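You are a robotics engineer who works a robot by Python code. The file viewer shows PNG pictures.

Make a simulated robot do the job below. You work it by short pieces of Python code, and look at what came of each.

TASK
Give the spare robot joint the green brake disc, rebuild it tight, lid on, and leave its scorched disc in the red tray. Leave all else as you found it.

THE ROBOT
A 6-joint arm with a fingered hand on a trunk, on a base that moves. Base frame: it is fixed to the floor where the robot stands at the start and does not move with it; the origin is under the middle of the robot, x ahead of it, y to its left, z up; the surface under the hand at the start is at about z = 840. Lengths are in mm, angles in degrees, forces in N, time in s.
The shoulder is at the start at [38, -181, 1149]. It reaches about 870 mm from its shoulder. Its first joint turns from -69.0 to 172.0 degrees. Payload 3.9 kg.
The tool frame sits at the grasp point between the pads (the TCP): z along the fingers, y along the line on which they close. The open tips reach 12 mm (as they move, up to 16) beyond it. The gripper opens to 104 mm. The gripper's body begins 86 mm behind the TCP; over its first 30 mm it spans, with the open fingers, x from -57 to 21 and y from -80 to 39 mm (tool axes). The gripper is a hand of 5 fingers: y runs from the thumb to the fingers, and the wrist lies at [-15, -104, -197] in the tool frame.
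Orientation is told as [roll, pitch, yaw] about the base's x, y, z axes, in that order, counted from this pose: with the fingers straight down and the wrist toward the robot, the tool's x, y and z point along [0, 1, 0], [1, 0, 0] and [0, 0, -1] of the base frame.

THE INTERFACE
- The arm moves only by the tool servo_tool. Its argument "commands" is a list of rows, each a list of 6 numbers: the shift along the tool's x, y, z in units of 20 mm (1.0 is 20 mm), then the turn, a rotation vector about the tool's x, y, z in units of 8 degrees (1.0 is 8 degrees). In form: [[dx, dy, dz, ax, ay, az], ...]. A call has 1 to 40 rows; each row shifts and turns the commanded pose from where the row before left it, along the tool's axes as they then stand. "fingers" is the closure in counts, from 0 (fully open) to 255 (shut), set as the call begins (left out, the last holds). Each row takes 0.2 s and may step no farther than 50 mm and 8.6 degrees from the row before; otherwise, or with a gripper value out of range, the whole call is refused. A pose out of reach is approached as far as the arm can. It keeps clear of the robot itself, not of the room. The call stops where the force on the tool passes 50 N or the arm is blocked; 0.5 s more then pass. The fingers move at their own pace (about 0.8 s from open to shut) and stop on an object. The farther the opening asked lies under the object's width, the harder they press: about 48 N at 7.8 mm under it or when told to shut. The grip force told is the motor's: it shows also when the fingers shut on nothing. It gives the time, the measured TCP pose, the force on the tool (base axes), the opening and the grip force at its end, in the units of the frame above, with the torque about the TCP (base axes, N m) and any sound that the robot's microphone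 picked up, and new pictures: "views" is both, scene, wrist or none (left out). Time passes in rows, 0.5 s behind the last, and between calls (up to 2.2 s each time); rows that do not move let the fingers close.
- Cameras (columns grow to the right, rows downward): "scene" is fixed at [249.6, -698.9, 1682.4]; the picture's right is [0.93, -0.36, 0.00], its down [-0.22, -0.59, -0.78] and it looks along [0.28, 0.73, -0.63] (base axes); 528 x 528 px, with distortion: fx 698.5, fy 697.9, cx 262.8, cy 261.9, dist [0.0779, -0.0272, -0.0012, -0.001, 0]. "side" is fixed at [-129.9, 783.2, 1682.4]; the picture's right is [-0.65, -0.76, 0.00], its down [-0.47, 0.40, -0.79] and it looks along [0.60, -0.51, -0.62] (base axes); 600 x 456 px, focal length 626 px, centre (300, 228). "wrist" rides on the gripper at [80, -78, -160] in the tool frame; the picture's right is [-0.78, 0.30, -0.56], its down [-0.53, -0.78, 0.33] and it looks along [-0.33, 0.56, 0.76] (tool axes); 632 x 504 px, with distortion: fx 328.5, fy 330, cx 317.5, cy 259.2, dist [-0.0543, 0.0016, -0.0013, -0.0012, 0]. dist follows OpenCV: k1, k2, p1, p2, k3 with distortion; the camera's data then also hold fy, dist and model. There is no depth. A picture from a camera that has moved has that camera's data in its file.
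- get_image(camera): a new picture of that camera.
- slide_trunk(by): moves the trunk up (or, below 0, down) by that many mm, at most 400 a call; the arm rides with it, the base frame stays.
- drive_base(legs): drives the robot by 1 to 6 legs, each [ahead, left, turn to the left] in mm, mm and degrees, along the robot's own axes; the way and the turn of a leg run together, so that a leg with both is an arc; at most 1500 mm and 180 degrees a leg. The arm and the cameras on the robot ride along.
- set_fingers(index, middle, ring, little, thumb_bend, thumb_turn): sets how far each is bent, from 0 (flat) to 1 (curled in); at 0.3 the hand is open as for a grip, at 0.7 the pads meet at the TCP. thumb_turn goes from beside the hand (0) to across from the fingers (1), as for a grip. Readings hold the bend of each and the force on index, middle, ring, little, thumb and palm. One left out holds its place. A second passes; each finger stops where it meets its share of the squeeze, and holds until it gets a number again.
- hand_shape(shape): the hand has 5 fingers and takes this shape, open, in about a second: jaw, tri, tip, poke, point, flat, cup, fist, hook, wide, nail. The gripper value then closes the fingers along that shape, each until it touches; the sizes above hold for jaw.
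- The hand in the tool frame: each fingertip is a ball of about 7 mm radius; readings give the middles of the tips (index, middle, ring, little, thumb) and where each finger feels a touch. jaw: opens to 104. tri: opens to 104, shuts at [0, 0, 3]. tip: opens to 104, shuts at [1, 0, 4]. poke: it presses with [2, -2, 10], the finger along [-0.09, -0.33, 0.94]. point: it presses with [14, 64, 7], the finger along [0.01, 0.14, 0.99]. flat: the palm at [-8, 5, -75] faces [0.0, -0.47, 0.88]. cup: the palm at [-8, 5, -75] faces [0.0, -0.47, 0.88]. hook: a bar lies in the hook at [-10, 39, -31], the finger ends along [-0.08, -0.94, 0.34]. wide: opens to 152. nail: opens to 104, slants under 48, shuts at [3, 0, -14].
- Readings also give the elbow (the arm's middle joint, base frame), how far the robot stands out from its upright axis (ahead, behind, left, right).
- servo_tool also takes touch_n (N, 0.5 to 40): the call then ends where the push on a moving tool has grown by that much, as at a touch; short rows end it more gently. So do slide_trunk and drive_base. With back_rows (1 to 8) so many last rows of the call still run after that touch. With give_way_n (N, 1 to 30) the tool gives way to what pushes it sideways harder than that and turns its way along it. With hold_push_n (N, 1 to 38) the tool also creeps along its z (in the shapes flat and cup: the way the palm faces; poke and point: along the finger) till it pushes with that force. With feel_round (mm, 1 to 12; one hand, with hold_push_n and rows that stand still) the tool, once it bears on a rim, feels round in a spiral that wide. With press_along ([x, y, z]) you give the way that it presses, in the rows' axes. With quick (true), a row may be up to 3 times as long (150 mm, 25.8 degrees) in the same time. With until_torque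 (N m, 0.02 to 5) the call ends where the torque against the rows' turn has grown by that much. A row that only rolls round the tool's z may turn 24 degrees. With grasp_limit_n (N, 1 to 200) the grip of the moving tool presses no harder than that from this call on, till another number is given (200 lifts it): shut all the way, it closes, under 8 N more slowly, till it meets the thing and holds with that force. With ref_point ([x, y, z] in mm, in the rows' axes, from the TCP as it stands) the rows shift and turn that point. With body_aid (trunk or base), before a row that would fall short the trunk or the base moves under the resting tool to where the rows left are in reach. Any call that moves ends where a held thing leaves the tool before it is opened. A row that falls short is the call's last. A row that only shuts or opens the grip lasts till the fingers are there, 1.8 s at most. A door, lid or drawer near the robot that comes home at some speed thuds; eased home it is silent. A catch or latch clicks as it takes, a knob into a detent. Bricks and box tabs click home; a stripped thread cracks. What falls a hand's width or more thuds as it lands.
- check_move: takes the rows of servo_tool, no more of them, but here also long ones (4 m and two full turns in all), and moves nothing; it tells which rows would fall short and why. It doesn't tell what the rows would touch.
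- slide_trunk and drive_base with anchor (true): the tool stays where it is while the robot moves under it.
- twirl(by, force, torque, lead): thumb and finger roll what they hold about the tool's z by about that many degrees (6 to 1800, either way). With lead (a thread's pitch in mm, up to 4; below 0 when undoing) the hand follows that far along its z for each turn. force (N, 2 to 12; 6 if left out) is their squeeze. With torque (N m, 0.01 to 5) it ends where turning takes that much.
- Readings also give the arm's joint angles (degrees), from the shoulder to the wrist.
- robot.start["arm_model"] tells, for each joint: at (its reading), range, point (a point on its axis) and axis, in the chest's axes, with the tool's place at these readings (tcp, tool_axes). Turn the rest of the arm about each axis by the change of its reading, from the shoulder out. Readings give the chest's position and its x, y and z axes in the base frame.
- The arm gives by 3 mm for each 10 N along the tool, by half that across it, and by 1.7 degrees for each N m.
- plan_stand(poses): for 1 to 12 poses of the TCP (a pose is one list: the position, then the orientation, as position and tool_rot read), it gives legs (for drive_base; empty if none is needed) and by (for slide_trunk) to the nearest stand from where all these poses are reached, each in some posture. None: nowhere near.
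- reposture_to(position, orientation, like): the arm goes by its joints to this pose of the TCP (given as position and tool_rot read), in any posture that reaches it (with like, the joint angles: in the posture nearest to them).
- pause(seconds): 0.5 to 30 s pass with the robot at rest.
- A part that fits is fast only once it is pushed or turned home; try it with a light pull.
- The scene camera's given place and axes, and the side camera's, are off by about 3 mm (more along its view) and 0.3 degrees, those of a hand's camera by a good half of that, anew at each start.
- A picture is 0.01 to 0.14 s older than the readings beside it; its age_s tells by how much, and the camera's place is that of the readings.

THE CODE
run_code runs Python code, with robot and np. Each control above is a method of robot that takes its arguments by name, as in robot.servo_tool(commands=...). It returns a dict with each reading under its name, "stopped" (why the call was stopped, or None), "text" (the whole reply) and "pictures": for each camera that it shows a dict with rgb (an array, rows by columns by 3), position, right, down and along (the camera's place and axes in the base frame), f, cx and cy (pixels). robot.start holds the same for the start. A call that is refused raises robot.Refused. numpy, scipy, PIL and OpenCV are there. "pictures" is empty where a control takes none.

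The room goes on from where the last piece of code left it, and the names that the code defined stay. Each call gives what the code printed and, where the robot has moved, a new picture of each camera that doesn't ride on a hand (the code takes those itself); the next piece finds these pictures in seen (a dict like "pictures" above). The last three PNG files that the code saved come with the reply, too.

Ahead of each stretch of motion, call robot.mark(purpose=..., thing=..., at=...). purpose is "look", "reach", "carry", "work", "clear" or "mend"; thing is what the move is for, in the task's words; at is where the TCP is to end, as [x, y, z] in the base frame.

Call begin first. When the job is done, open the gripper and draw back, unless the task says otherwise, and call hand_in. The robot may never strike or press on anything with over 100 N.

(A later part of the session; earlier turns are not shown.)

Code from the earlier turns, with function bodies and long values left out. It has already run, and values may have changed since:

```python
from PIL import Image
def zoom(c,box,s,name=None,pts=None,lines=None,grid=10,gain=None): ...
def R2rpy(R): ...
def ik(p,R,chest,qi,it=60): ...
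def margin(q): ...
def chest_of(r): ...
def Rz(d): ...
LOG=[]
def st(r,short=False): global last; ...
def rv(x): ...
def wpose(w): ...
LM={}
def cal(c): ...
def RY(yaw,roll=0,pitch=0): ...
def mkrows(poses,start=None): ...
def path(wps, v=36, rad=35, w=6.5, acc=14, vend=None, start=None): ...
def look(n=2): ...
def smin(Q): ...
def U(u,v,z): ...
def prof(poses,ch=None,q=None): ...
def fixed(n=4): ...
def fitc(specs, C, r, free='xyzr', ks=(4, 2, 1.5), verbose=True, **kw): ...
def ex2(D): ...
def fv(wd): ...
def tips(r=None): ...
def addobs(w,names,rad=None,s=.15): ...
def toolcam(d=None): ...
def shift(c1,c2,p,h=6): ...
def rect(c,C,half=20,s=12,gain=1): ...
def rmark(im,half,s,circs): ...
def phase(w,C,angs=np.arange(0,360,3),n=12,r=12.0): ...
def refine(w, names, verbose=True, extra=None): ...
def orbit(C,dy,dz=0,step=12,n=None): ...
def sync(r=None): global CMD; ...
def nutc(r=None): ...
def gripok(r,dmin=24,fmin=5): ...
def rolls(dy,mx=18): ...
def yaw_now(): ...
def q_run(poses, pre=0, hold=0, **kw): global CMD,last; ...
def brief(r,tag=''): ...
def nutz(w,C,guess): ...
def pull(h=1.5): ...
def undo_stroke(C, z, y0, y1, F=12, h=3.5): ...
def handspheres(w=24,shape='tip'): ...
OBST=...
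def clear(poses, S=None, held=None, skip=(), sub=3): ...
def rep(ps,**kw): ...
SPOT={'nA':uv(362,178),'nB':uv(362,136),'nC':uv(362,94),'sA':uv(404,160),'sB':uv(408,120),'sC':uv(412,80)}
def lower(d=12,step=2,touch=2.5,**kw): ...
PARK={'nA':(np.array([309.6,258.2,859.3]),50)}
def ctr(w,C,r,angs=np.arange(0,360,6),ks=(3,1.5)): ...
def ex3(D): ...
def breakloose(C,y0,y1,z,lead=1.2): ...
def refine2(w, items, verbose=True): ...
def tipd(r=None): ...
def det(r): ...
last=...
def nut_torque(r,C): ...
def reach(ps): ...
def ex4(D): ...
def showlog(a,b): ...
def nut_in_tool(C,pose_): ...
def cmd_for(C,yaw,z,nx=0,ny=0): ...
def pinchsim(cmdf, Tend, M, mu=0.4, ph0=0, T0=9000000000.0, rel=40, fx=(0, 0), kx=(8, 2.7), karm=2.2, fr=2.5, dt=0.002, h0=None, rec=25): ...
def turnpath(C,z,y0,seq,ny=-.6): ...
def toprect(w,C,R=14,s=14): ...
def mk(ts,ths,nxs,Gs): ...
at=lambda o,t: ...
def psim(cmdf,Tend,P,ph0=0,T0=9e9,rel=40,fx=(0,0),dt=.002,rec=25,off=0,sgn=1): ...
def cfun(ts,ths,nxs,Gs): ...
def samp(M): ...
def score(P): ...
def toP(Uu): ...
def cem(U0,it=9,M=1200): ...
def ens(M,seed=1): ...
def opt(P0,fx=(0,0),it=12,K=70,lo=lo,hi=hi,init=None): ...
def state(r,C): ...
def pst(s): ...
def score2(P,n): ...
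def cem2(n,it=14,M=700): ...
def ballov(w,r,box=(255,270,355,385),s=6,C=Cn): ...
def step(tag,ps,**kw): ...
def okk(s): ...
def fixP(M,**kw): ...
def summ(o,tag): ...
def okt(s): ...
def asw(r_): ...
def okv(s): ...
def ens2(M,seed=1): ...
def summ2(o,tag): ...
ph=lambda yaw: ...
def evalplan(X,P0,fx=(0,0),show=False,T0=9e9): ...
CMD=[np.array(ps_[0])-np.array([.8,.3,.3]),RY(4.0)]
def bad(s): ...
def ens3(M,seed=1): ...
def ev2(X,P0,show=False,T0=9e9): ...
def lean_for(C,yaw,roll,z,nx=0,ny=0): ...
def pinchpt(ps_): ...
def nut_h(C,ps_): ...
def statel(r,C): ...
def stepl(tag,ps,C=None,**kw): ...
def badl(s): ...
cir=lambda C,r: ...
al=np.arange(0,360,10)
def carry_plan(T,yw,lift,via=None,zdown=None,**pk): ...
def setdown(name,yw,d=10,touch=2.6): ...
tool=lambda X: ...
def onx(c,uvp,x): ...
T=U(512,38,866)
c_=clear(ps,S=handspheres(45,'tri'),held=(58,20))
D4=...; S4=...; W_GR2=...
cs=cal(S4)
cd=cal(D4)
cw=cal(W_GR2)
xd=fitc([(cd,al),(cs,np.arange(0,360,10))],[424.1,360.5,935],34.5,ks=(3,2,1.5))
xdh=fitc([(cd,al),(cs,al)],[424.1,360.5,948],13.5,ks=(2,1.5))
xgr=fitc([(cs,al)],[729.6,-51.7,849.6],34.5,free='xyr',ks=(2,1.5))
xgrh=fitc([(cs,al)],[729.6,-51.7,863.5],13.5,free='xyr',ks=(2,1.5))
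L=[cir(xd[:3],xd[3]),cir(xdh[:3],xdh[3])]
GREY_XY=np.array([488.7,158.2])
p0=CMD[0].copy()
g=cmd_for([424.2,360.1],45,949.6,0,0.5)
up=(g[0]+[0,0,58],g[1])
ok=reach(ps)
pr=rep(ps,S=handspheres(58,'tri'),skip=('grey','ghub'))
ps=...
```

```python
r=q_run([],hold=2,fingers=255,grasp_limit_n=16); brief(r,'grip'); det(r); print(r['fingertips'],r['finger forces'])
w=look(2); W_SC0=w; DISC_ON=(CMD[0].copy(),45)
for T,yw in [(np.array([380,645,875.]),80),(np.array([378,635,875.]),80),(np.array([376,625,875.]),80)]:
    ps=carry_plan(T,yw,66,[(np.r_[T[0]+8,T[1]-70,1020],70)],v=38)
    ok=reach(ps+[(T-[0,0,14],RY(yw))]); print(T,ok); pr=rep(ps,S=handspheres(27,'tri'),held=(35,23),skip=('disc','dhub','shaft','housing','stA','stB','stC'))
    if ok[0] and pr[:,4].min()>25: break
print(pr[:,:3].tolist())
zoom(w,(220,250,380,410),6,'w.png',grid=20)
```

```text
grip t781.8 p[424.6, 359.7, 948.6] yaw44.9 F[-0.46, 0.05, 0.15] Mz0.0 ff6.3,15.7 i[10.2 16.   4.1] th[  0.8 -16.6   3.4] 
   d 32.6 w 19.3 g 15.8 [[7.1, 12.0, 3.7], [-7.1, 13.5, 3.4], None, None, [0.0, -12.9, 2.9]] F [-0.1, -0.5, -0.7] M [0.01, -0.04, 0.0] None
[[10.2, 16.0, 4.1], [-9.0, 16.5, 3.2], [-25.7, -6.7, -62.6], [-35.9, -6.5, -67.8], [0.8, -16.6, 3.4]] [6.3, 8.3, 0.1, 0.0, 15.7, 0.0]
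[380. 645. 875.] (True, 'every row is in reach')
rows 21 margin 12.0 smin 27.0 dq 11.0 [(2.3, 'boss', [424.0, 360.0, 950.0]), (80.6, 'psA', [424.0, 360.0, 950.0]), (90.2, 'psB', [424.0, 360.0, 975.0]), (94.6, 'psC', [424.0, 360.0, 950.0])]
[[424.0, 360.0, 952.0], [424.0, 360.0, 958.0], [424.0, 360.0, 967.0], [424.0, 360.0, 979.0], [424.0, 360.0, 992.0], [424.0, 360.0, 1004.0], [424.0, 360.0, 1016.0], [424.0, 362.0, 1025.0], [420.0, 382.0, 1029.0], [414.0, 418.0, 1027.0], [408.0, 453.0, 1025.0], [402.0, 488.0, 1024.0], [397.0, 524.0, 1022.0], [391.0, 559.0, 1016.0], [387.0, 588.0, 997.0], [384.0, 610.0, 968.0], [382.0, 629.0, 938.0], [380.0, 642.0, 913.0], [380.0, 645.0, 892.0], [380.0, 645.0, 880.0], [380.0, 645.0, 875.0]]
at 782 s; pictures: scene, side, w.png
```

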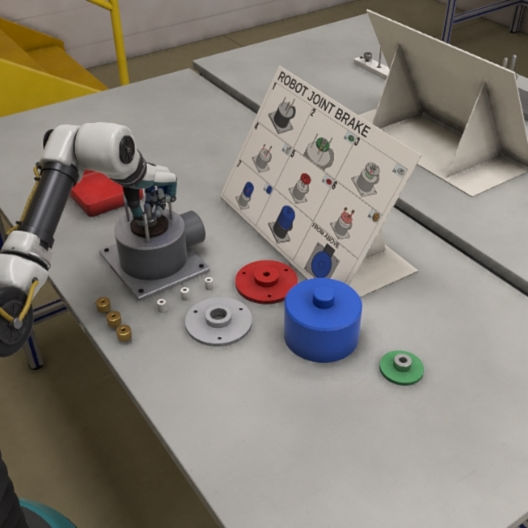

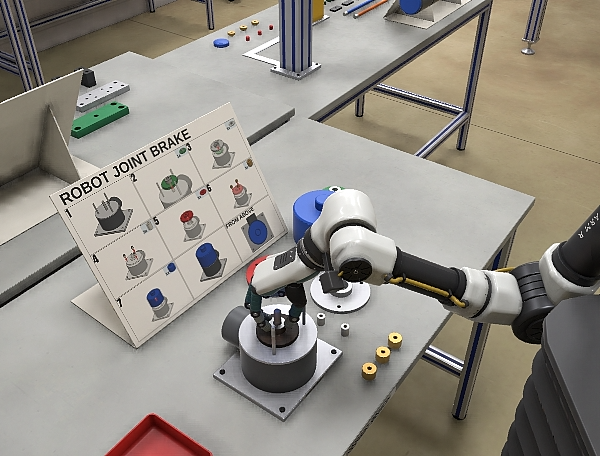

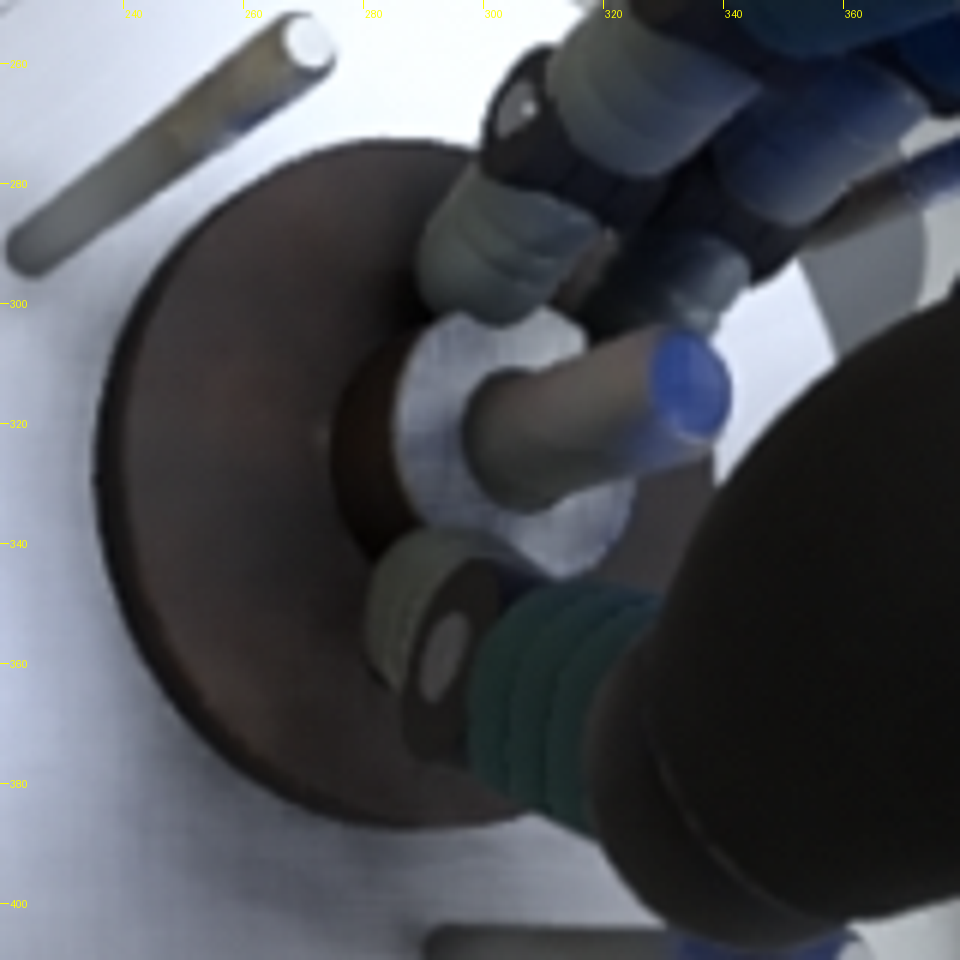

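```python
T=np.array([378,637,874.]); yw=78
ps=carry_plan(T,yw,68,[(np.r_[T[0]+8,T[1]-70,1020],70)],v=38)
ok=reach(ps+[(T-[0,0,14],RY(yw))]); pr=prof(ps); print(ok,pr[:,3].min(),pr[:,4].min())
if ok[0]:
    robot.mark(purpose='carry',thing='scorched brake disc: into the red tray',at=[378.,637.,867.])
    r=q_run(ps,hold=1); brief(r,'over')
    if not r['stopped'] and tipd(r)>28: r=setdown('scorched',yw,d=13,touch=2.8)
    w=look(2); Image.fromarray(w['rgb']).save('w.png')
    S,D=fixed(4); S5,D5=S,D; print(r['joint angles'],r['elbow'])
```

```text
(True, 'every row is in reach') 12.0 44.0
over t786.8 p[378.0, 638.4, 873.4] yaw77.9 F[-0.1, -0.3, -0.4] Mz-0.02 ff6.6,14.4 i[ 8.3 15.4  4.3] th[ -0.3 -18.    3. ] 
  STOP stopped in row 7: the force on the tool changed by as much as was asked; the commanded pose now lies on the row's line, as far along as the tool got
touch t788.7 p[378.9, 637.1, 867.5] yaw77.9 F[0.3, 0.0, 0.3] Mz-0.01 ff7.4,14.4 i[ 8.3 15.4  4.3] th[  1.3 -16.8   3.1] 
[47.2, -10.3, 0.0, 35.4, 8.2, -48.7, -25.5] [169.6, 308.6, 1152.3]
at 789 s; pictures: scene, side, w.png
```

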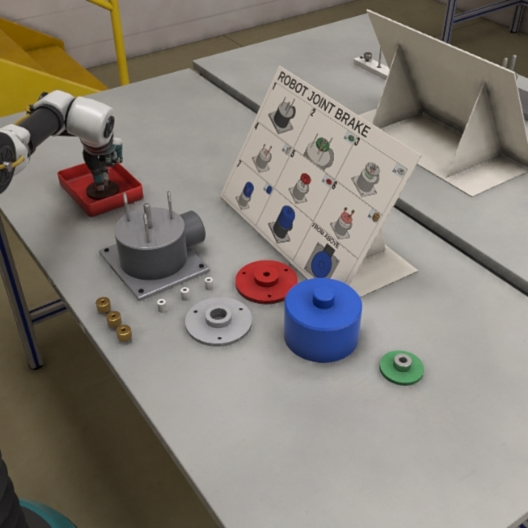

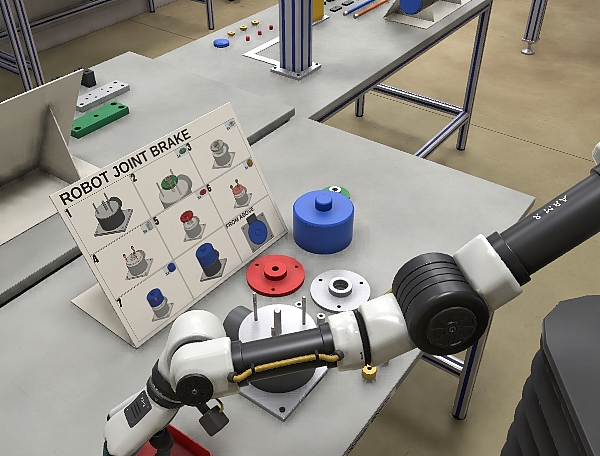

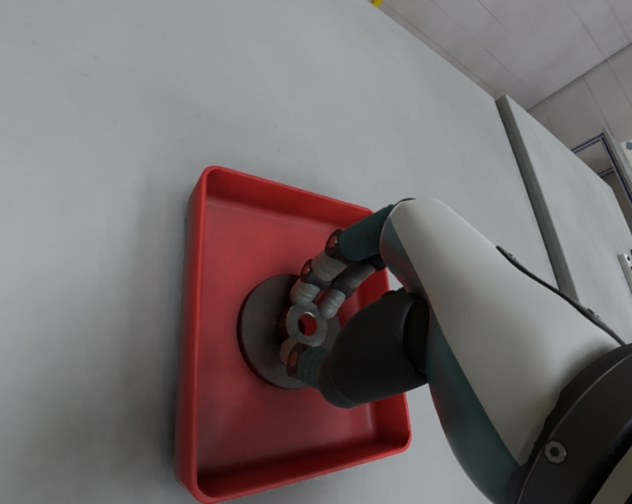

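```python
GD=np.array([729.9,-51.5])
print(robot.plan_stand(poses=[[*GD,864.5,0,0,-5]])['text'][:400])
for yw in (-20,-10,0,10):
    for z in (1040,1010,980,950,920,890,864):
        q,e=ik(np.r_[GD,z],RY(yw),chest_of(last),np.array([-10,60,0,60,40,-60,-10.]))
        print(yw,z,round(e,1),round(margin(q),1),round(smin(q[None])[0]),q.round(0),end=' | ') if e<1 else print(yw,z,'short',round(e,1),end=' | ')
    print()
print(last['chest position'],last['trunk travel left (down, up)'])
print([ (l['clock'],l['chest position'],l['chest axes'][2],l['trunk travel left (down, up)']) for l in LOG[:8]])
```

```text
legs: [[-75.0, -225.0, 0.0]]
by: -100.0
-20 1040 0.0 51.9 29 [  8.  68.   0.  63.  38. -63.  53.] | -20 1010 0.0 54.3 35 [ 10.  64.   0.  59.  34. -61.  52.] | -20 980 0.0 52.4 39 [ 13.  60.   0.  54.  30. -58.  49.] | -20 950 0.0 46.1 39 [ 17.  56.   0.  48.  27. -54.  47.] | -20 920 0.0 37.4 33 [ 22.  52.   0.  39.  23. -49.  44.] | -20 890 0.0 20.8 12 [ 33.  48.   0.  23.  19. -40.  38.] | -20 864 short 23.3 | 
-10 1040 0.0 59.9 23 [  1.  73.   0.  65.  48. -55.  46.] | -10 1010 0.0 58.7 31 [  5.  67.   0.  61.  43. -54.  43.] | -10 980 0.0 53.8 36 [  9.  63.   0.  56.  39. -52.  39.] | -10 950 0.0 47.6 37 [ 14.  58.   0.  50.  36. -49.  36.] | -10 920 0.0 39.2 32 [ 19.  54.   0.  41.  33. -45.  31.] | -10 890 0.0 23.8 14 [ 30.  50.   0.  26.  30. -38.  23.] | -10 864 short 17.5 | 
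0 1040 0.0 62.1 19 [ -4.  76.   0.  64.  59. -48.  34.] | 0 1010 0.0 58.1 28 [  3.  70.   0.  60.  54. -49.  30.] | 0 980 0.0 53.2 33 [  8.  65.   0.  55.  50. -48.  26.] | 0 950 0.0 46.8 33 [ 13.  60.   0.  49.  46. -46.  21.] | 0 920 0.0 37.9 27 [ 19.  56.   0.  40.  44. -43.  15.] | 0 890 0.7 16.5 0 [ 36.  51.   0.  19.  42. -36.  -1.] | 0 864 short 24.1 | 
10 1040 0.0 59.2 18 [ -3.  77.   0.  61.  70. -46.  17.] | 10 1010 0.0 55.2 26 [  4.  71.   0.  57.  64. -47.  13.] | 10 980 0.0 50.0 29 [  9.  66.   0.  52.  60. -46.   8.] | 10 950 0.0 43.0 27 [ 15.  61.   0.  45.  57. -45.   2.] | 10 920 0.0 31.5 17 [ 24.  57.   0.  34.  55. -42.  -7.] | 10 890 short 20.0 | 10 864 short 39.7 | 
[-111.0, 154.9, 1348.6] [-452.0, 5.0]
[(3.0, [-27.7, -3.7, 1348.6], [0.0012, -0.0023, 1.0], [-452.0, 5.0]), (10.8, [-28.0, -3.9, 1348.5], [0.0011, -0.0024, 1.0], [-452.0, 5.0]), (13.6, [-110.0, 153.0, 1348.6], [0.0033, -0.0013, 1.0], [-452.0, 5.0]), (14.5, [-111.4, 152.9, 1349.0], [0.0026, -0.0008, 1.0], [-452.0, 5.0]), (15.8, [-111.6, 152.6, 1349.0], [0.0024, -0.001, 1.0], [-452.0, 5.0]), (17.6, [-111.6, 152.5, 1349.0], [0.0024, -0.001, 1.0], [-452.0, 5.0]), (20.1, [-111.6, 152.7, 1349.0], [0.0024, -0.0009, 1.0], [-452.0, 5.0]), (21.4, [-111.2, 152.7, 1349.0], [0.0027, -0.0009, 1.0], [-452.0, 5.0])]
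at 789 s; pictures: scene, side
```

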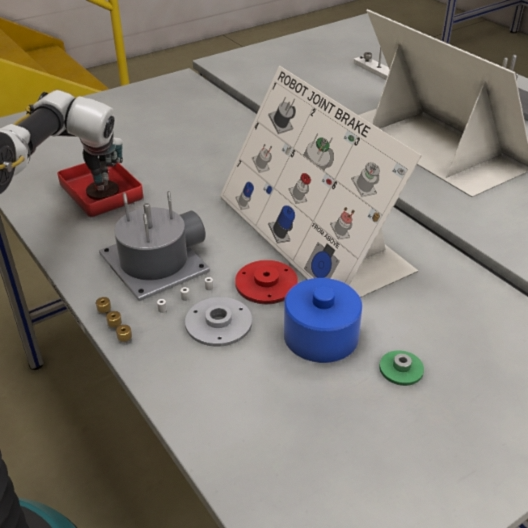

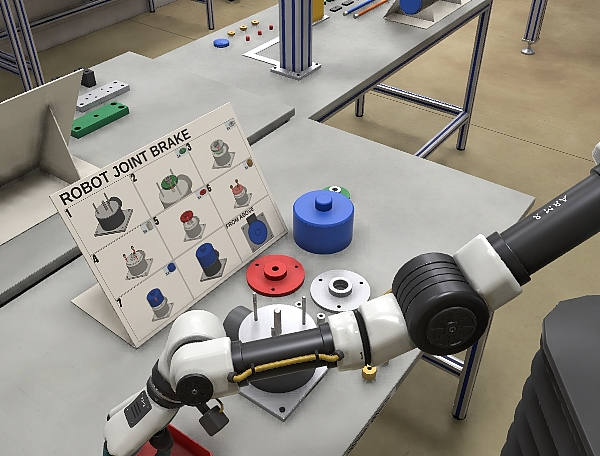

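```python
print(robot.start['chest position'],robot.start['chest axes'],robot.start['trunk travel left (down, up)'])
p0=CMD[0].copy(); yg=-12
def gpath(zt):
    return path([(p0+[0,0,45],None),(U(590,400,1040),68),(U(640,150,1040),42),(U(665,-60,1020),8),(np.r_[GD+[-4,12],zt+25],yg+1),(np.r_[GD,zt],yg)],rad=[25,70,70,60,18],v=44,w=7)
ps=gpath(985)
print(reach(ps)); pr=rep(ps,S=handspheres(42,'tri'),skip=('disc','dhub')); print(pr[:,:6].tolist())
print(robot.check_move(commands=mkrows(ps+[(np.r_[GD,863],RY(yg))]))['text'][:600])
```

```text
[-0.2, -3.1, 1152.0] [[0.9942, 0.0002, -0.1072], [0.0, 1.0, 0.0022], [0.1072, -0.0022, 0.9942]] [-257.0, 200.0]
(True, 'every row is in reach')
rows 23 margin 12.0 smin 28.0 dq 9.0 [(61.1, 'stB', [533.0, 412.0, 1040.0]), (65.8, 'lidknob', [682.0, 54.0, 1017.0]), (79.1, 'lid', [730.0, -52.0, 985.0]), (101.0, 'stA', [378.0, 637.0, 871.0])]
[[378.0, 637.0, 877.0, 13.0, 50.0, 3.0], [379.0, 636.0, 900.0, 12.0, 63.0, 7.0], [393.0, 621.0, 931.0, 14.0, 79.0, 9.0], [415.0, 597.0, 959.0, 16.0, 92.0, 8.0], [437.0, 573.0, 988.0, 19.0, 99.0, 6.0], [460.0, 547.0, 1014.0, 23.0, 105.0, 5.0], [482.0, 515.0, 1032.0, 27.0, 109.0, 5.0], [502.0, 477.0, 1040.0, 30.0, 108.0, 5.0], [521.0, 438.0, 1040.0, 29.0, 102.0, 5.0], [539.0, 399.0, 1040.0, 30.0, 96.0, 6.0], [557.0, 360.0, 1040.0, 31.0, 90.0, 6.0], [575.0, 320.0, 1039.0, 34.0, 82.0, 7.0], [592.0, 280.0, 1037.0, 37.0, 74.0, 7.0], [608.0, 240.0, 1034.0, 41.0, 66.0, 8.0], [623.0, 200.0, 1030.0, 45.0, 57.0, 8.0], [638.0, 160.0, 1026.0, 49.0, 47.0, 8.0], [653.0, 120.0, 1022.0, 53.0, 38.0, 8.0], [670.0, 80.0, 1019.0, 57.0, 30.0, 6.0], [688.0, 41.0, 1016.0, 59.0, 28.0, 6.0], [707.0, 1.0, 1013.0, 60.0, 30.0, 7.0], [722.0, -32.0, 1009.0, 59.0, 33.0, 8.0], [729.0, -47.0, 994.0, 57.0, 36.0, 6.0], [730.0, -52.0, 985.0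, 55.0, 36.0, 2.0]]
would fall short: row 24 (row 24: the arm is stretched; short by 17.0 mm and 0.0 degrees; the last pose is in reach with the trunk moved by -150.0 mm; with body_aid the robot looks for a place from which the rows are in reach)
fingertips at the last pose, as now bent (base frame): [[747.0, -45.0, 861.0], [745.0, -63.0, 862.0], [720.0, -75.0, 931.0], [717.0, -86.0, 936.0], [714.0, -46.0, 862.0]]
at 789 s; pictures: scene, side
```

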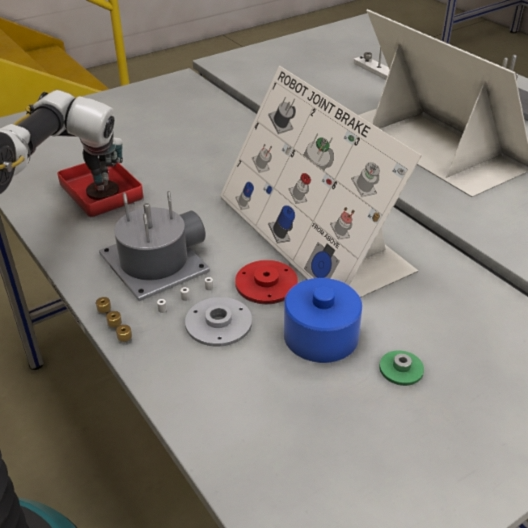

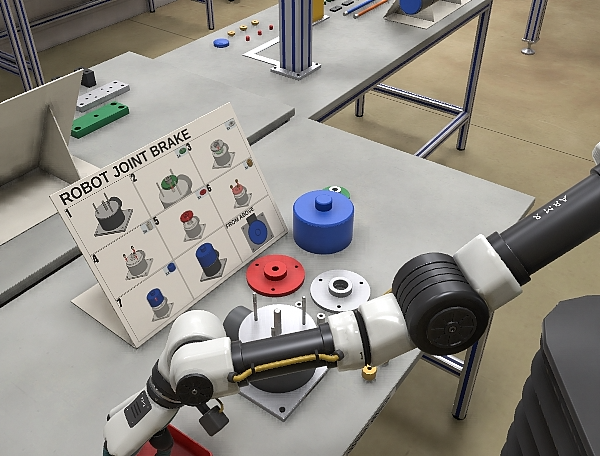

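```python
for k in ('disc','dhub'): del OBST[k]
robot.mark(purpose='reach',thing='green brake disc',at=[729.9,-51.5,864.5])
r=q_run(ps,pre=1,fingers=fv(42)); brief(r,'over')
if not r['stopped']:
    r=robot.slide_trunk(by=-98); st(r); print(r['chest position'],r['chest axes'],r['trunk travel left (down, up)'],r['elbow'])
    sync(r)
    w=look(3); Image.fromarray(w['rgb']).save('w.png'); c=cal(w)
    x1=fitc([(c,al)],[*GD,863.5],13.7,free='xyr',ks=(4,2,1.5)); x2=fitc([(c,np.arange(0,200,5))],[*GD,849.6],34.9,free='xyr',ks=(4,2,1.5)); x3=fitc([(c,al)],[*x1[:2],863.5],6.5,free='xyr',ks=(2,1.5))
    zoom(c,(190,250,370,420),6,'w2.png',grid=20,lines=[cir(x[:3],x[3]) for x in (x1,x2,x3)])
    print(wpose(w)[0],R2rpy(wpose(w)[1]))
```

```text
over t795.0 p[732.3, -50.2, 987.4] yaw-11.9 F[-0.1, 0.6, -0.2] Mz0.02 ff0.0,0.1 i[ 8.  28.2  4. ] th[ -0.3 -29.5   2.8] 
t796.9 pos[732.1, -52.2, 890.1] rot[-0.1, 0.0, -11.8] F[0.2, -0.1, -1.2] M[0.01, 0.03, -0.01] w41.2 g0.0
   stops so far: 1, the hardest at 61 N
   q[4.5, 66.5, 0.0, 61.3, 41.3, -53.1, 46.6] ff[0.1, 0.0, 0.0, 0.0, 0.0, 0.1] tips[[8.0, 28.2, 4.0], [-8.9, 27.6, 3.9], [-25.3, -6.8, -54.7], [-36.2, -9.2, -61.3], [-0.3, -29.5, 2.8]]
[-105.9, 157.1, 1250.7] [[0.6356, 0.7715, -0.0293], [-0.7717, 0.636, 0.0048], [0.0223, 0.0196, 0.9996]] [-354.0, 103.0] [312.5, -87.0, 1120.7]
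  fit [730.1 -51.  863.5  13.6] med|res| 0.11 n 36
  fit [730.1 -50.6 849.6  34.6] med|res| 0.15 n 38
  fit [730.1 -51.2 863.5   6.8] med|res| 0.06 n 36
[731.8 -51.2 890.2] [ -0.1   0.  -11.8]
at 797 s; pictures: scene, side, w.png, w2.png
```

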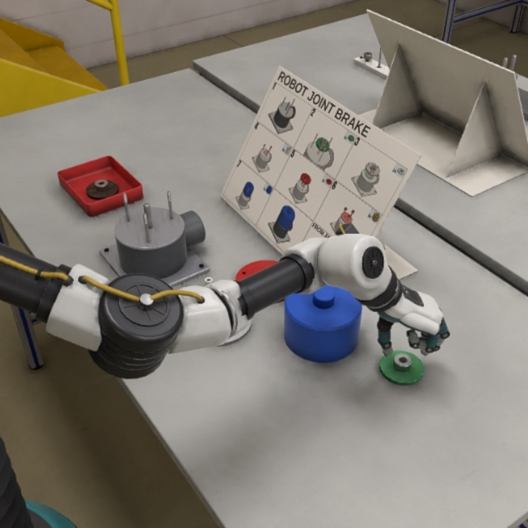

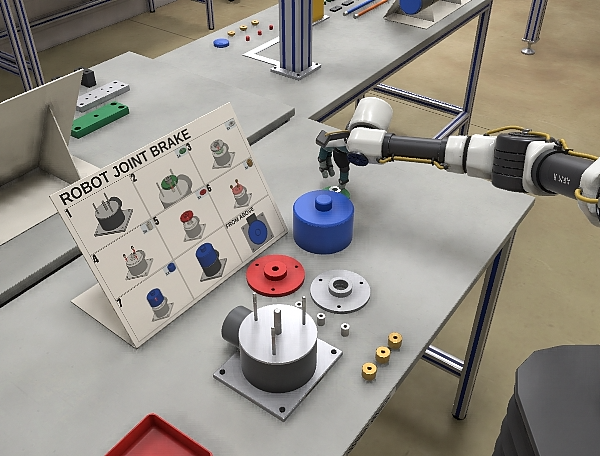

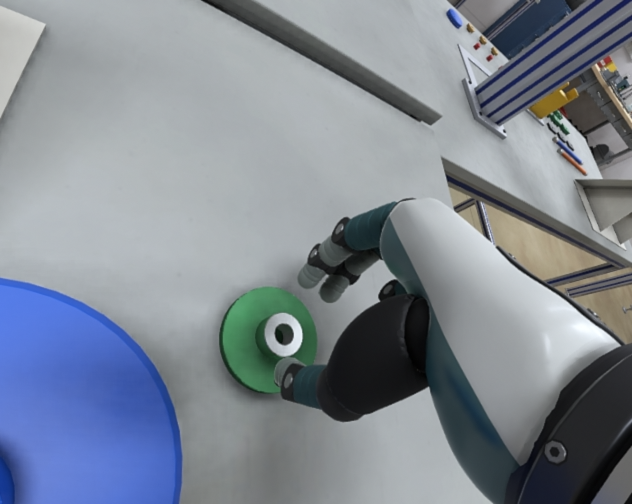

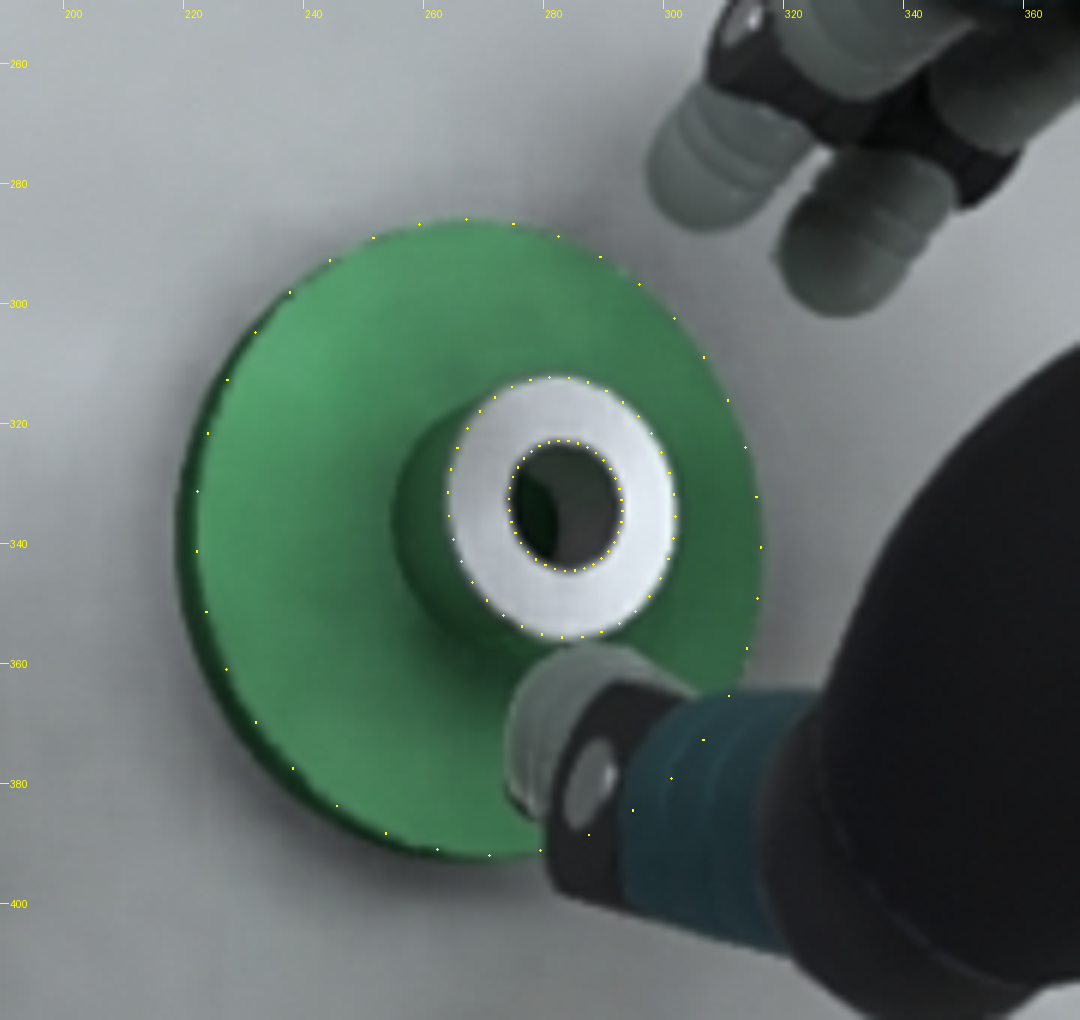

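```python
CMD[0]=wpose(w)[0].copy(); CMD[1]=RY(-11.85)
g=cmd_for([730.1,-51.0],-11.85,864.8,0,0.3)
ps=path([g],v=12,acc=6,vend=3); print(reach(ps))
r=q_run(ps,hold=1); brief(r,'down')
w=look(2); c=cal(w); x1=fitc([(c,al)],[*GD,863.5],6.8,free='xyz',ks=(3,2,1.5)); P_=wpose(w); print('hub in tool',(x1[:3]-P_[0])@P_[1])
if not r['stopped'] and np.linalg.norm(r['ft_force'])<4:
    r=q_run([],hold=2,fingers=255,grasp_limit_n=16); brief(r,'grip'); det(r); print(r['fingertips'],r['finger forces'])
    w=look(2); zoom(w,(220,250,380,410),6,'w.png',grid=20); W_G0=w
```

```text
(True, 'every row is in reach')
down t798.7 p[729.0, -49.9, 863.2] yaw-11.8 F[-0.5, 0.1, 0.3] Mz-0.01 ff0.1,0.1 i[ 8.  28.2  4. ] th[ -0.3 -29.5   2.8] 
  fit [730.1 -50.  865.1   6.8] med|res| 0.13 n 36
hub in tool [ 1.   1.4 -1.5]
grip t800.3 p[729.3, -50.8, 862.2] yaw-11.8 F[0.26, -0.08, 0.17] Mz0.0 ff7.7,12.8 i[ 8.6 15.5  3. ] th[  0.  -17.6   2.2] 
   d 33.1 w 19.0 g 14.9 [[5.3, 11.4, 3.4], [-6.9, 12.5, 3.3], None, None, [-2.0, -13.6, 3.7]] F [-0.1, -0.4, 0.1] M [0.03, -0.02, 0.0] None
[[8.6, 15.5, 3.0], [-9.7, 17.0, 4.2], [-24.5, -7.5, -58.8], [-35.7, -7.1, -66.1], [0.0, -17.6, 2.2]] [7.7, 6.8, 0.1, 0.0, 12.8, 0.0]
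at 800 s; pictures: scene, side, w.png
```

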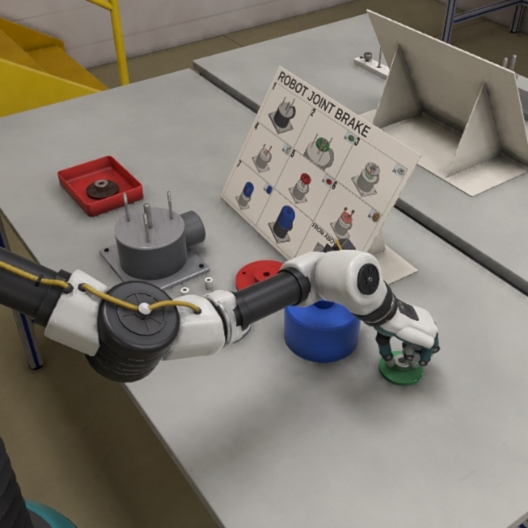

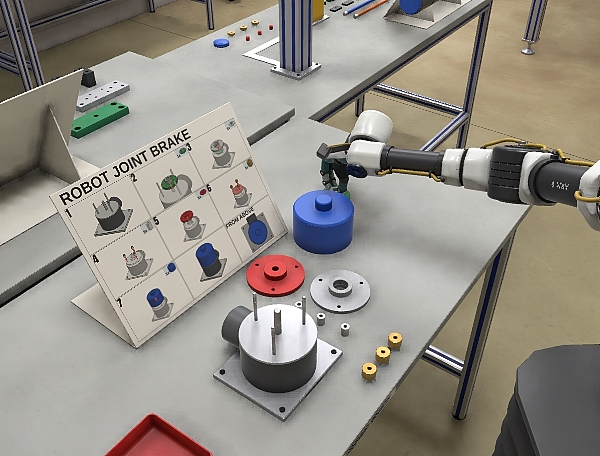

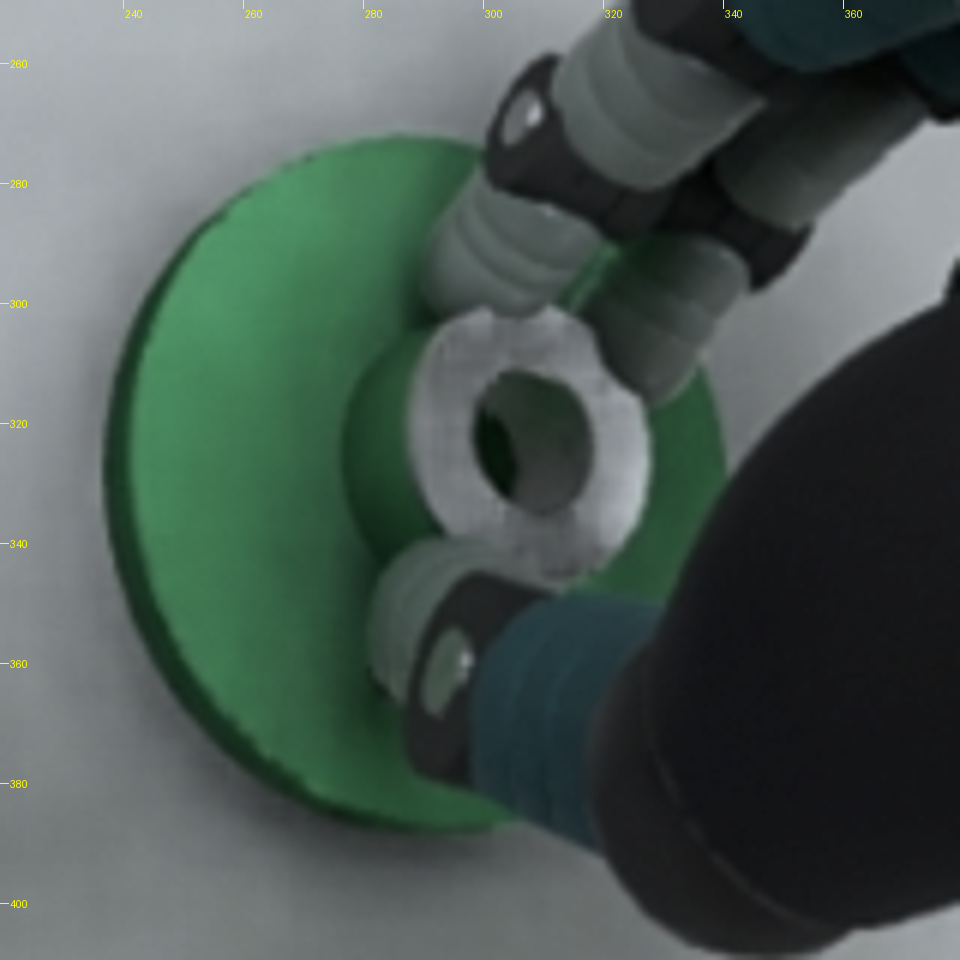

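```python
robot.mark(purpose='carry',thing='green brake disc: onto the shaft of the joint',at=[424.1,360.0,947.])
p0=CMD[0].copy()
r=q_run([(p0+[0,0,d],CMD[1]) for d in (4,13,26)]); brief(r,'lift')
if tipd(r)>28:
    r=robot.slide_trunk(by=98); st(r); print(r['chest position'],r['trunk travel left (down, up)'],r['text'][:200])
    w=look(2); CMD[0]=wpose(w)[0].copy(); CMD[1]=RY(r['tool_rot'][2]); print(CMD[0],r['tool_rot'])
    up=cmd_for([424.1,360.2],45,1014,0,0)
    ps=path([(np.r_[GD+[-12,30],1020],-8),(U(655,-40,1028),10),(U(600,150,1034),38),(up[0]+[8,-8,20],45),up],rad=[25,60,70,16],v=42,w=7)
    ok=reach(ps); print(ok); pr=rep(ps,S=handspheres(27,'tri'),held=(35,21)); print(pr[:,:6].tolist())
```

```text
lift t801.4 p[728.2, -49.5, 888.9] yaw-11.8 F[0.1, 0.2, -0.8] Mz0.04 ff8.2,14.5 i[ 8.6 14.7  4.2] th[ -1.7 -18.7   3.1] 
t803.3 pos[729.5, -49.4, 986.6] rot[0.0, 0.1, -11.8] F[-0.6, 0.8, -1.5] M[-0.02, -0.02, 0.0] w18.5 g15.7
   touch: [[6.3, 11.2, 4.1], [-7.9, 11.8, 3.9], None, None, [-1.3, -12.8, 3.4]]
   stops so far: 1, the hardest at 61 N
   q[5.9, 64.5, 0.0, 60.3, 39.0, -54.2, 45.4] ff[8.4, 7.9, 0.0, 0.1, 14.3, 0.0] tips[[9.8, 15.2, 3.6], [-8.2, 16.9, 3.6], [-24.7, -3.7, -65.1], [-37.0, -4.7, -69.9], [-1.7, -18.7, 3.1]]
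[-110.0, 150.9, 1348.7] [-452.0, 5.0] clock: 803.3
position: [729.5, -49.4, 986.6]
tool_rot: [0.0, 0.1, -11.8]
ft_force: [-0.6, 0.8, -1.5]
moment: [-0.02, -0.02, 0.0]
grip_width: 18.5
grip_force: 15.7
shape: tri
bend: [0.63, 0.63, 1.0, 1.
[729.8 -49.4 986.5] [0.0, 0.1, -11.8]
(True, 'every row is in reach')
rows 16 margin 21.0 smin 20.0 dq 9.0 [(7.2, 'stB', [425.0, 359.0, 1017.0]), (7.7, 'stC', [425.0, 359.0, 1017.0]), (7.8, 'stA', [424.0, 360.0, 1014.0]), (17.0, 'shaft', [424.0, 360.0, 1014.0])]
[[727.0, -44.0, 993.0, 59.0, 36.0, 1.0], [721.0, -29.0, 1010.0, 59.0, 33.0, 6.0], [706.0, 2.0, 1021.0, 60.0, 25.0, 9.0], [687.0, 38.0, 1023.0, 55.0, 20.0, 7.0], [668.0, 74.0, 1026.0, 55.0, 21.0, 6.0], [649.0, 110.0, 1027.0, 50.0, 27.0, 5.0], [629.0, 145.0, 1029.0, 47.0, 36.0, 5.0], [609.0, 181.0, 1030.0, 44.0, 45.0, 6.0], [589.0, 216.0, 1031.0, 41.0, 54.0, 7.0], [567.0, 250.0, 1033.0, 37.0, 61.0, 7.0], [541.0, 281.0, 1033.0, 33.0, 66.0, 6.0], [510.0, 307.0, 1034.0, 29.0, 69.0, 7.0], [475.0, 328.0, 1034.0, 25.0, 69.0, 7.0], [443.0, 346.0, 1034.0, 21.0, 69.0, 8.0], [427.0, 357.0, 1022.0, 22.0, 72.0, 5.0], [424.0, 360.0, 1014.0, 23.0, 74.0, 1.0]]
at 803 s; pictures: scene, side
```

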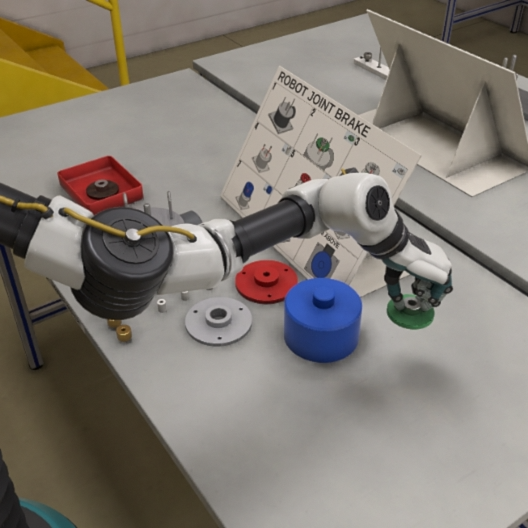

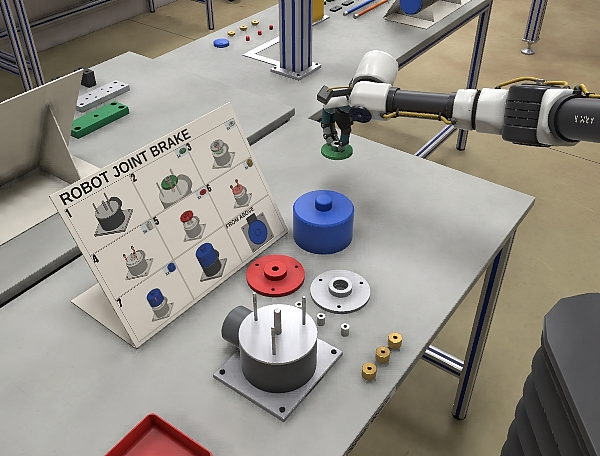

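```python
up=cmd_for([424.1,360.2],45,1003,0,0)
ps=path([(U(675,-60,1000),6),(U(610,140,1032),36),(up[0]+[4,-4,32],45),(up[0]+[0,0,14],45),up],rad=[60,70,14,6],v=42,w=7,vend=4)
ok=reach(ps); print(ok); pr=rep(ps,S=handspheres(27,'tri'),held=(35,21)); print(pr[-6:,:6].tolist())
if ok[0] and pr[:,4].min()>25:
    r=q_run(ps,hold=2); brief(r,'over'); det(r)
    w=look(3); refine(w,['s-+','s--','tA','tB','tC']); Image.fromarray(w['rgb']).save('w.png'); c=cal(w)
    S,D=fixed(3); cs=cal(S); cd=cal(D)
    x1=fitc([(c,al)],[424.1,360.2,1004],6.8,free='xyz',ks=(3,2,1.5))
    x2=fitc([(c,np.arange(50,230,5)),(cd,np.arange(80,220,5)),(cs,np.arange(200,330,5))],[424.1,360.2,990],34.7,free='xyz',ks=(3,2,1.5))
    L=[cir(x1[:3],6.8),cir(x2[:3],34.7)]
    zoom(c,(100,240,380,490),4,'w2.png',grid=20,lines=L,pts=[LM[k] for k in ('s-+','s--','tA','tB','tC')]); zoom(cd,(235,270,325,350),12,'d.png',grid=20,lines=L)
```

```text
(True, 'every row is in reach')
rows 18 margin 20.0 smin 38.0 dq 7.0 [(6.0, 'shaft', [424.0, 360.0, 1003.0]), (7.5, 'stB', [424.0, 360.0, 1014.0]), (7.7, 'stC', [424.0, 360.0, 1014.0]), (7.8, 'stA', [424.0, 360.0, 1003.0])]
[[486.0, 323.0, 1034.0, 26.0, 69.0, 6.0], [456.0, 340.0, 1034.0, 22.0, 69.0, 7.0], [432.0, 354.0, 1034.0, 20.0, 69.0, 6.0], [425.0, 360.0, 1018.0, 22.0, 73.0, 3.0], [424.0, 360.0, 1007.0, 24.0, 75.0, 2.0], [424.0, 360.0, 1003.0, 25.0, 76.0, 1.0]]
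over t808.2 p[423.4, 358.8, 1004.0] yaw44.7 F[0.12, -0.05, -0.87] Mz-0.03 ff6.5,14.7 i[10.2 14.7  4.1] th[ -1.7 -18.7   3.1] 
   d 33.4 w 18.5 g 16.4 [[6.8, 10.4, 3.1], [-8.0, 12.3, 2.2], None, None, [-2.1, -13.0, 2.5]] F [-0.8, 0.1, -0.6] M [0.0, 0.01, -0.03] None
  refine n 2 d [-0.   0.2  0.2  0.   0.   0. ] res 0.3473262013848455 pose [ 423.5  360.  1003.9] [-0.2  0.3 44.7]
  fit [ 424.8  359.7 1004.2    6.8] med|res| 0.12 n 36
  fit [424.5 359.7 983.2  34.7] med|res| 0.1 n 83
at 808 s; pictures: scene, side, w.png, w2.png, d.png
```

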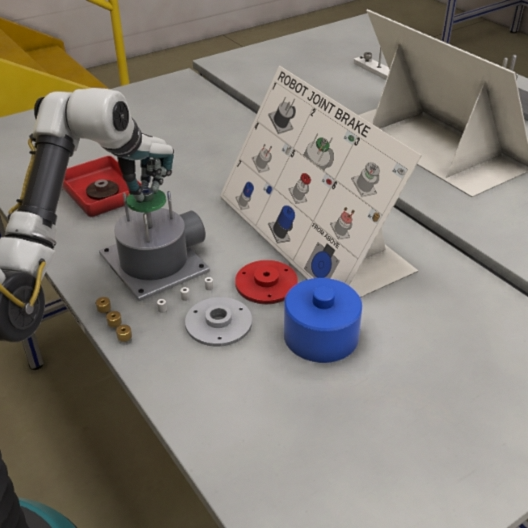

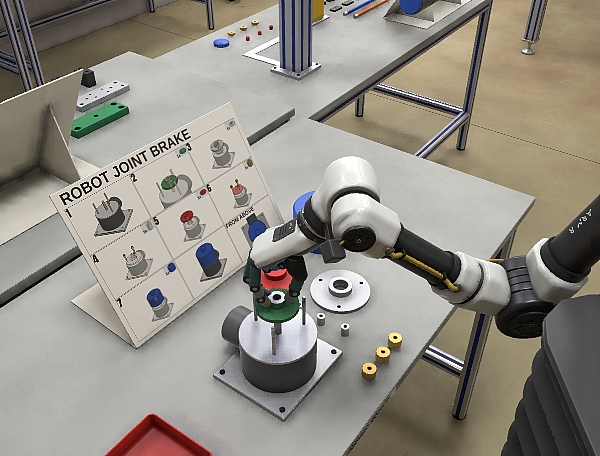

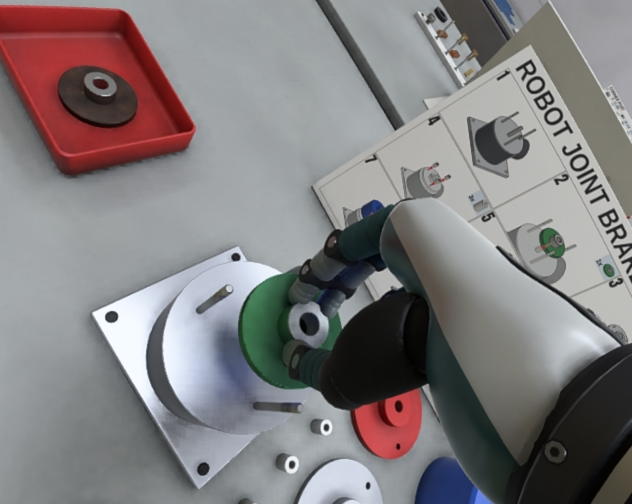

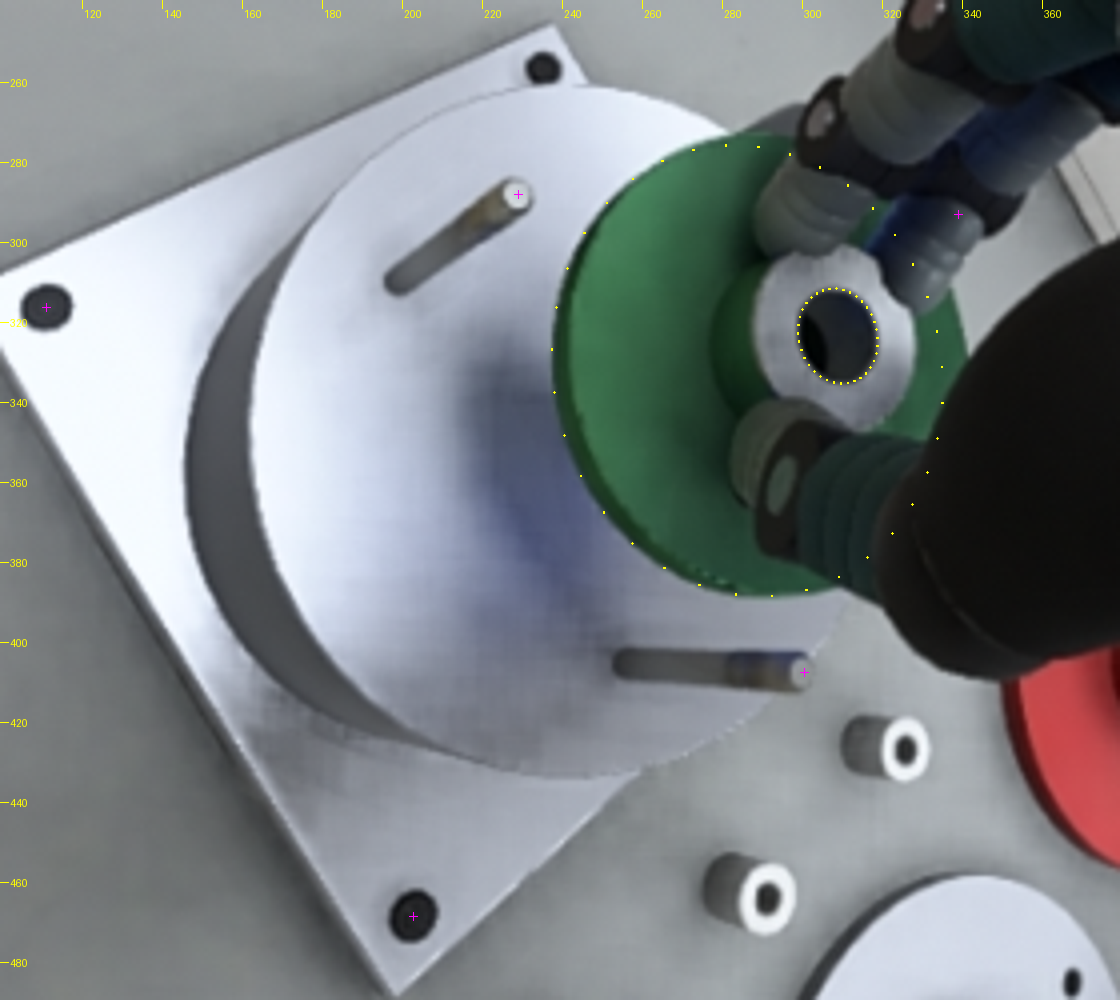

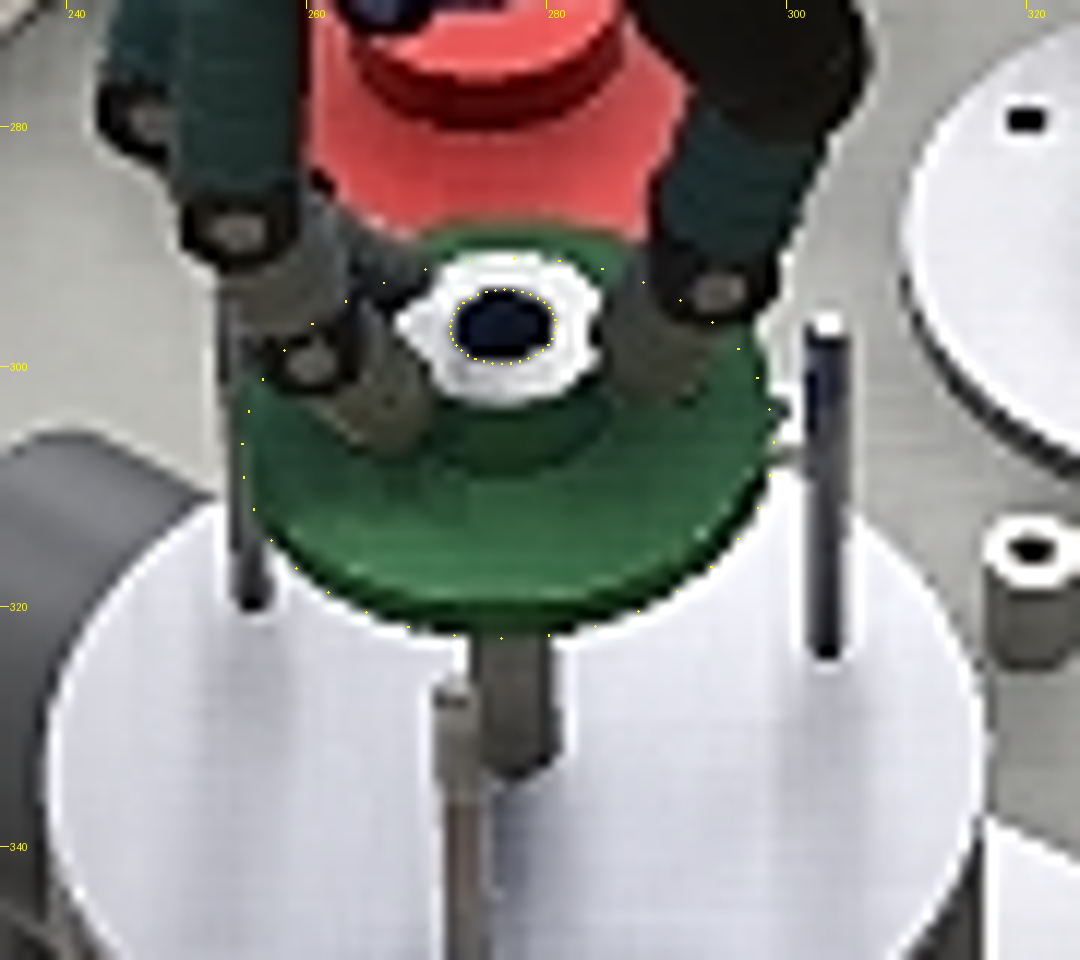

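```python
AX=np.array([424.05,360.2])
def insert(dxy,steps,touch=5,dyaw=0,**kw):
    p0=CMD[0].copy(); zs=np.cumsum(steps); R=Rz(dyaw)@CMD[1]
    ps=[(p0+np.r_[dxy,-z],R) for z in zs]
    r=q_run(ps,touch_n=touch,**kw)
    if r['stopped']: CMD[1]=R
    brief(r,'insert'); det(r); return r,p0+np.r_[dxy,0]
r,pxy=insert(AX-x2[:2],[2,3,3,3,4]+[5]*7+[3,2,2,1.5,1.5,1.5],touch=5)
w=look(3); refine(w,['s-+','s--','tA','tC']); c=cal(w); S,D=fixed(3); cs=cal(S); cd=cal(D)
zb=w['pose'][0][2]
x1=fitc([(c,np.arange(110,240,5))],[424.1,360.2,zb+.3],13.6,free='xy',ks=(3,2,1.5))
x2=fitc([(c,np.arange(80,210,5)),(cd,np.arange(80,220,5)),(cs,np.arange(200,330,5))],[424.1,360.2,zb-20.7],34.7,free='xyz',ks=(2,1.5))
L=[cir(x2[:3],34.7)]
zoom(c,(180,230,400,430),5,'w2.png',grid=20,lines=L); zoom(cd,(235,280,325,360),12,'d.png',grid=20,lines=L)
```

```text
STOP stopped in row 18: the force on the tool changed by as much as was asked; the commanded pose now lies on the row's line, as far along as the tool got
insert t812.3 p[423.4, 360.7, 948.7] yaw44.7 F[0.5, -0.5, 0.4] Mz0.03 ff8.5,14.2 i[ 8.9 14.7  3.6] th[  0.  -18.    2.4] 
   d 32.7 w 18.5 g 16.1 [[6.9, 10.7, 3.9], [-7.3, 11.7, 3.1], None, None, [-0.2, -12.6, 2.4]] F [0.5, -0.5, 0.4] M [0.0, 0.0, 0.03] stopped in row 18: the force on the tool changed by as much as was asked; the commanded pose now lies on the row's line, as far along as the tool got
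  refine n 2 d [-0.1  0.1 -0.2  0.  -0.   0. ] res 0.3120573174479091 pose [422.6 360.6 948.2] [-0.2  0.3 44.7]
  fit [423.7 360.7 948.5  13.6] med|res| 0.31 n 24
  fit [424.1 360.2 926.   34.7] med|res| 0.13 n 75
at 812 s; pictures: scene, side, w2.png, d.png
```

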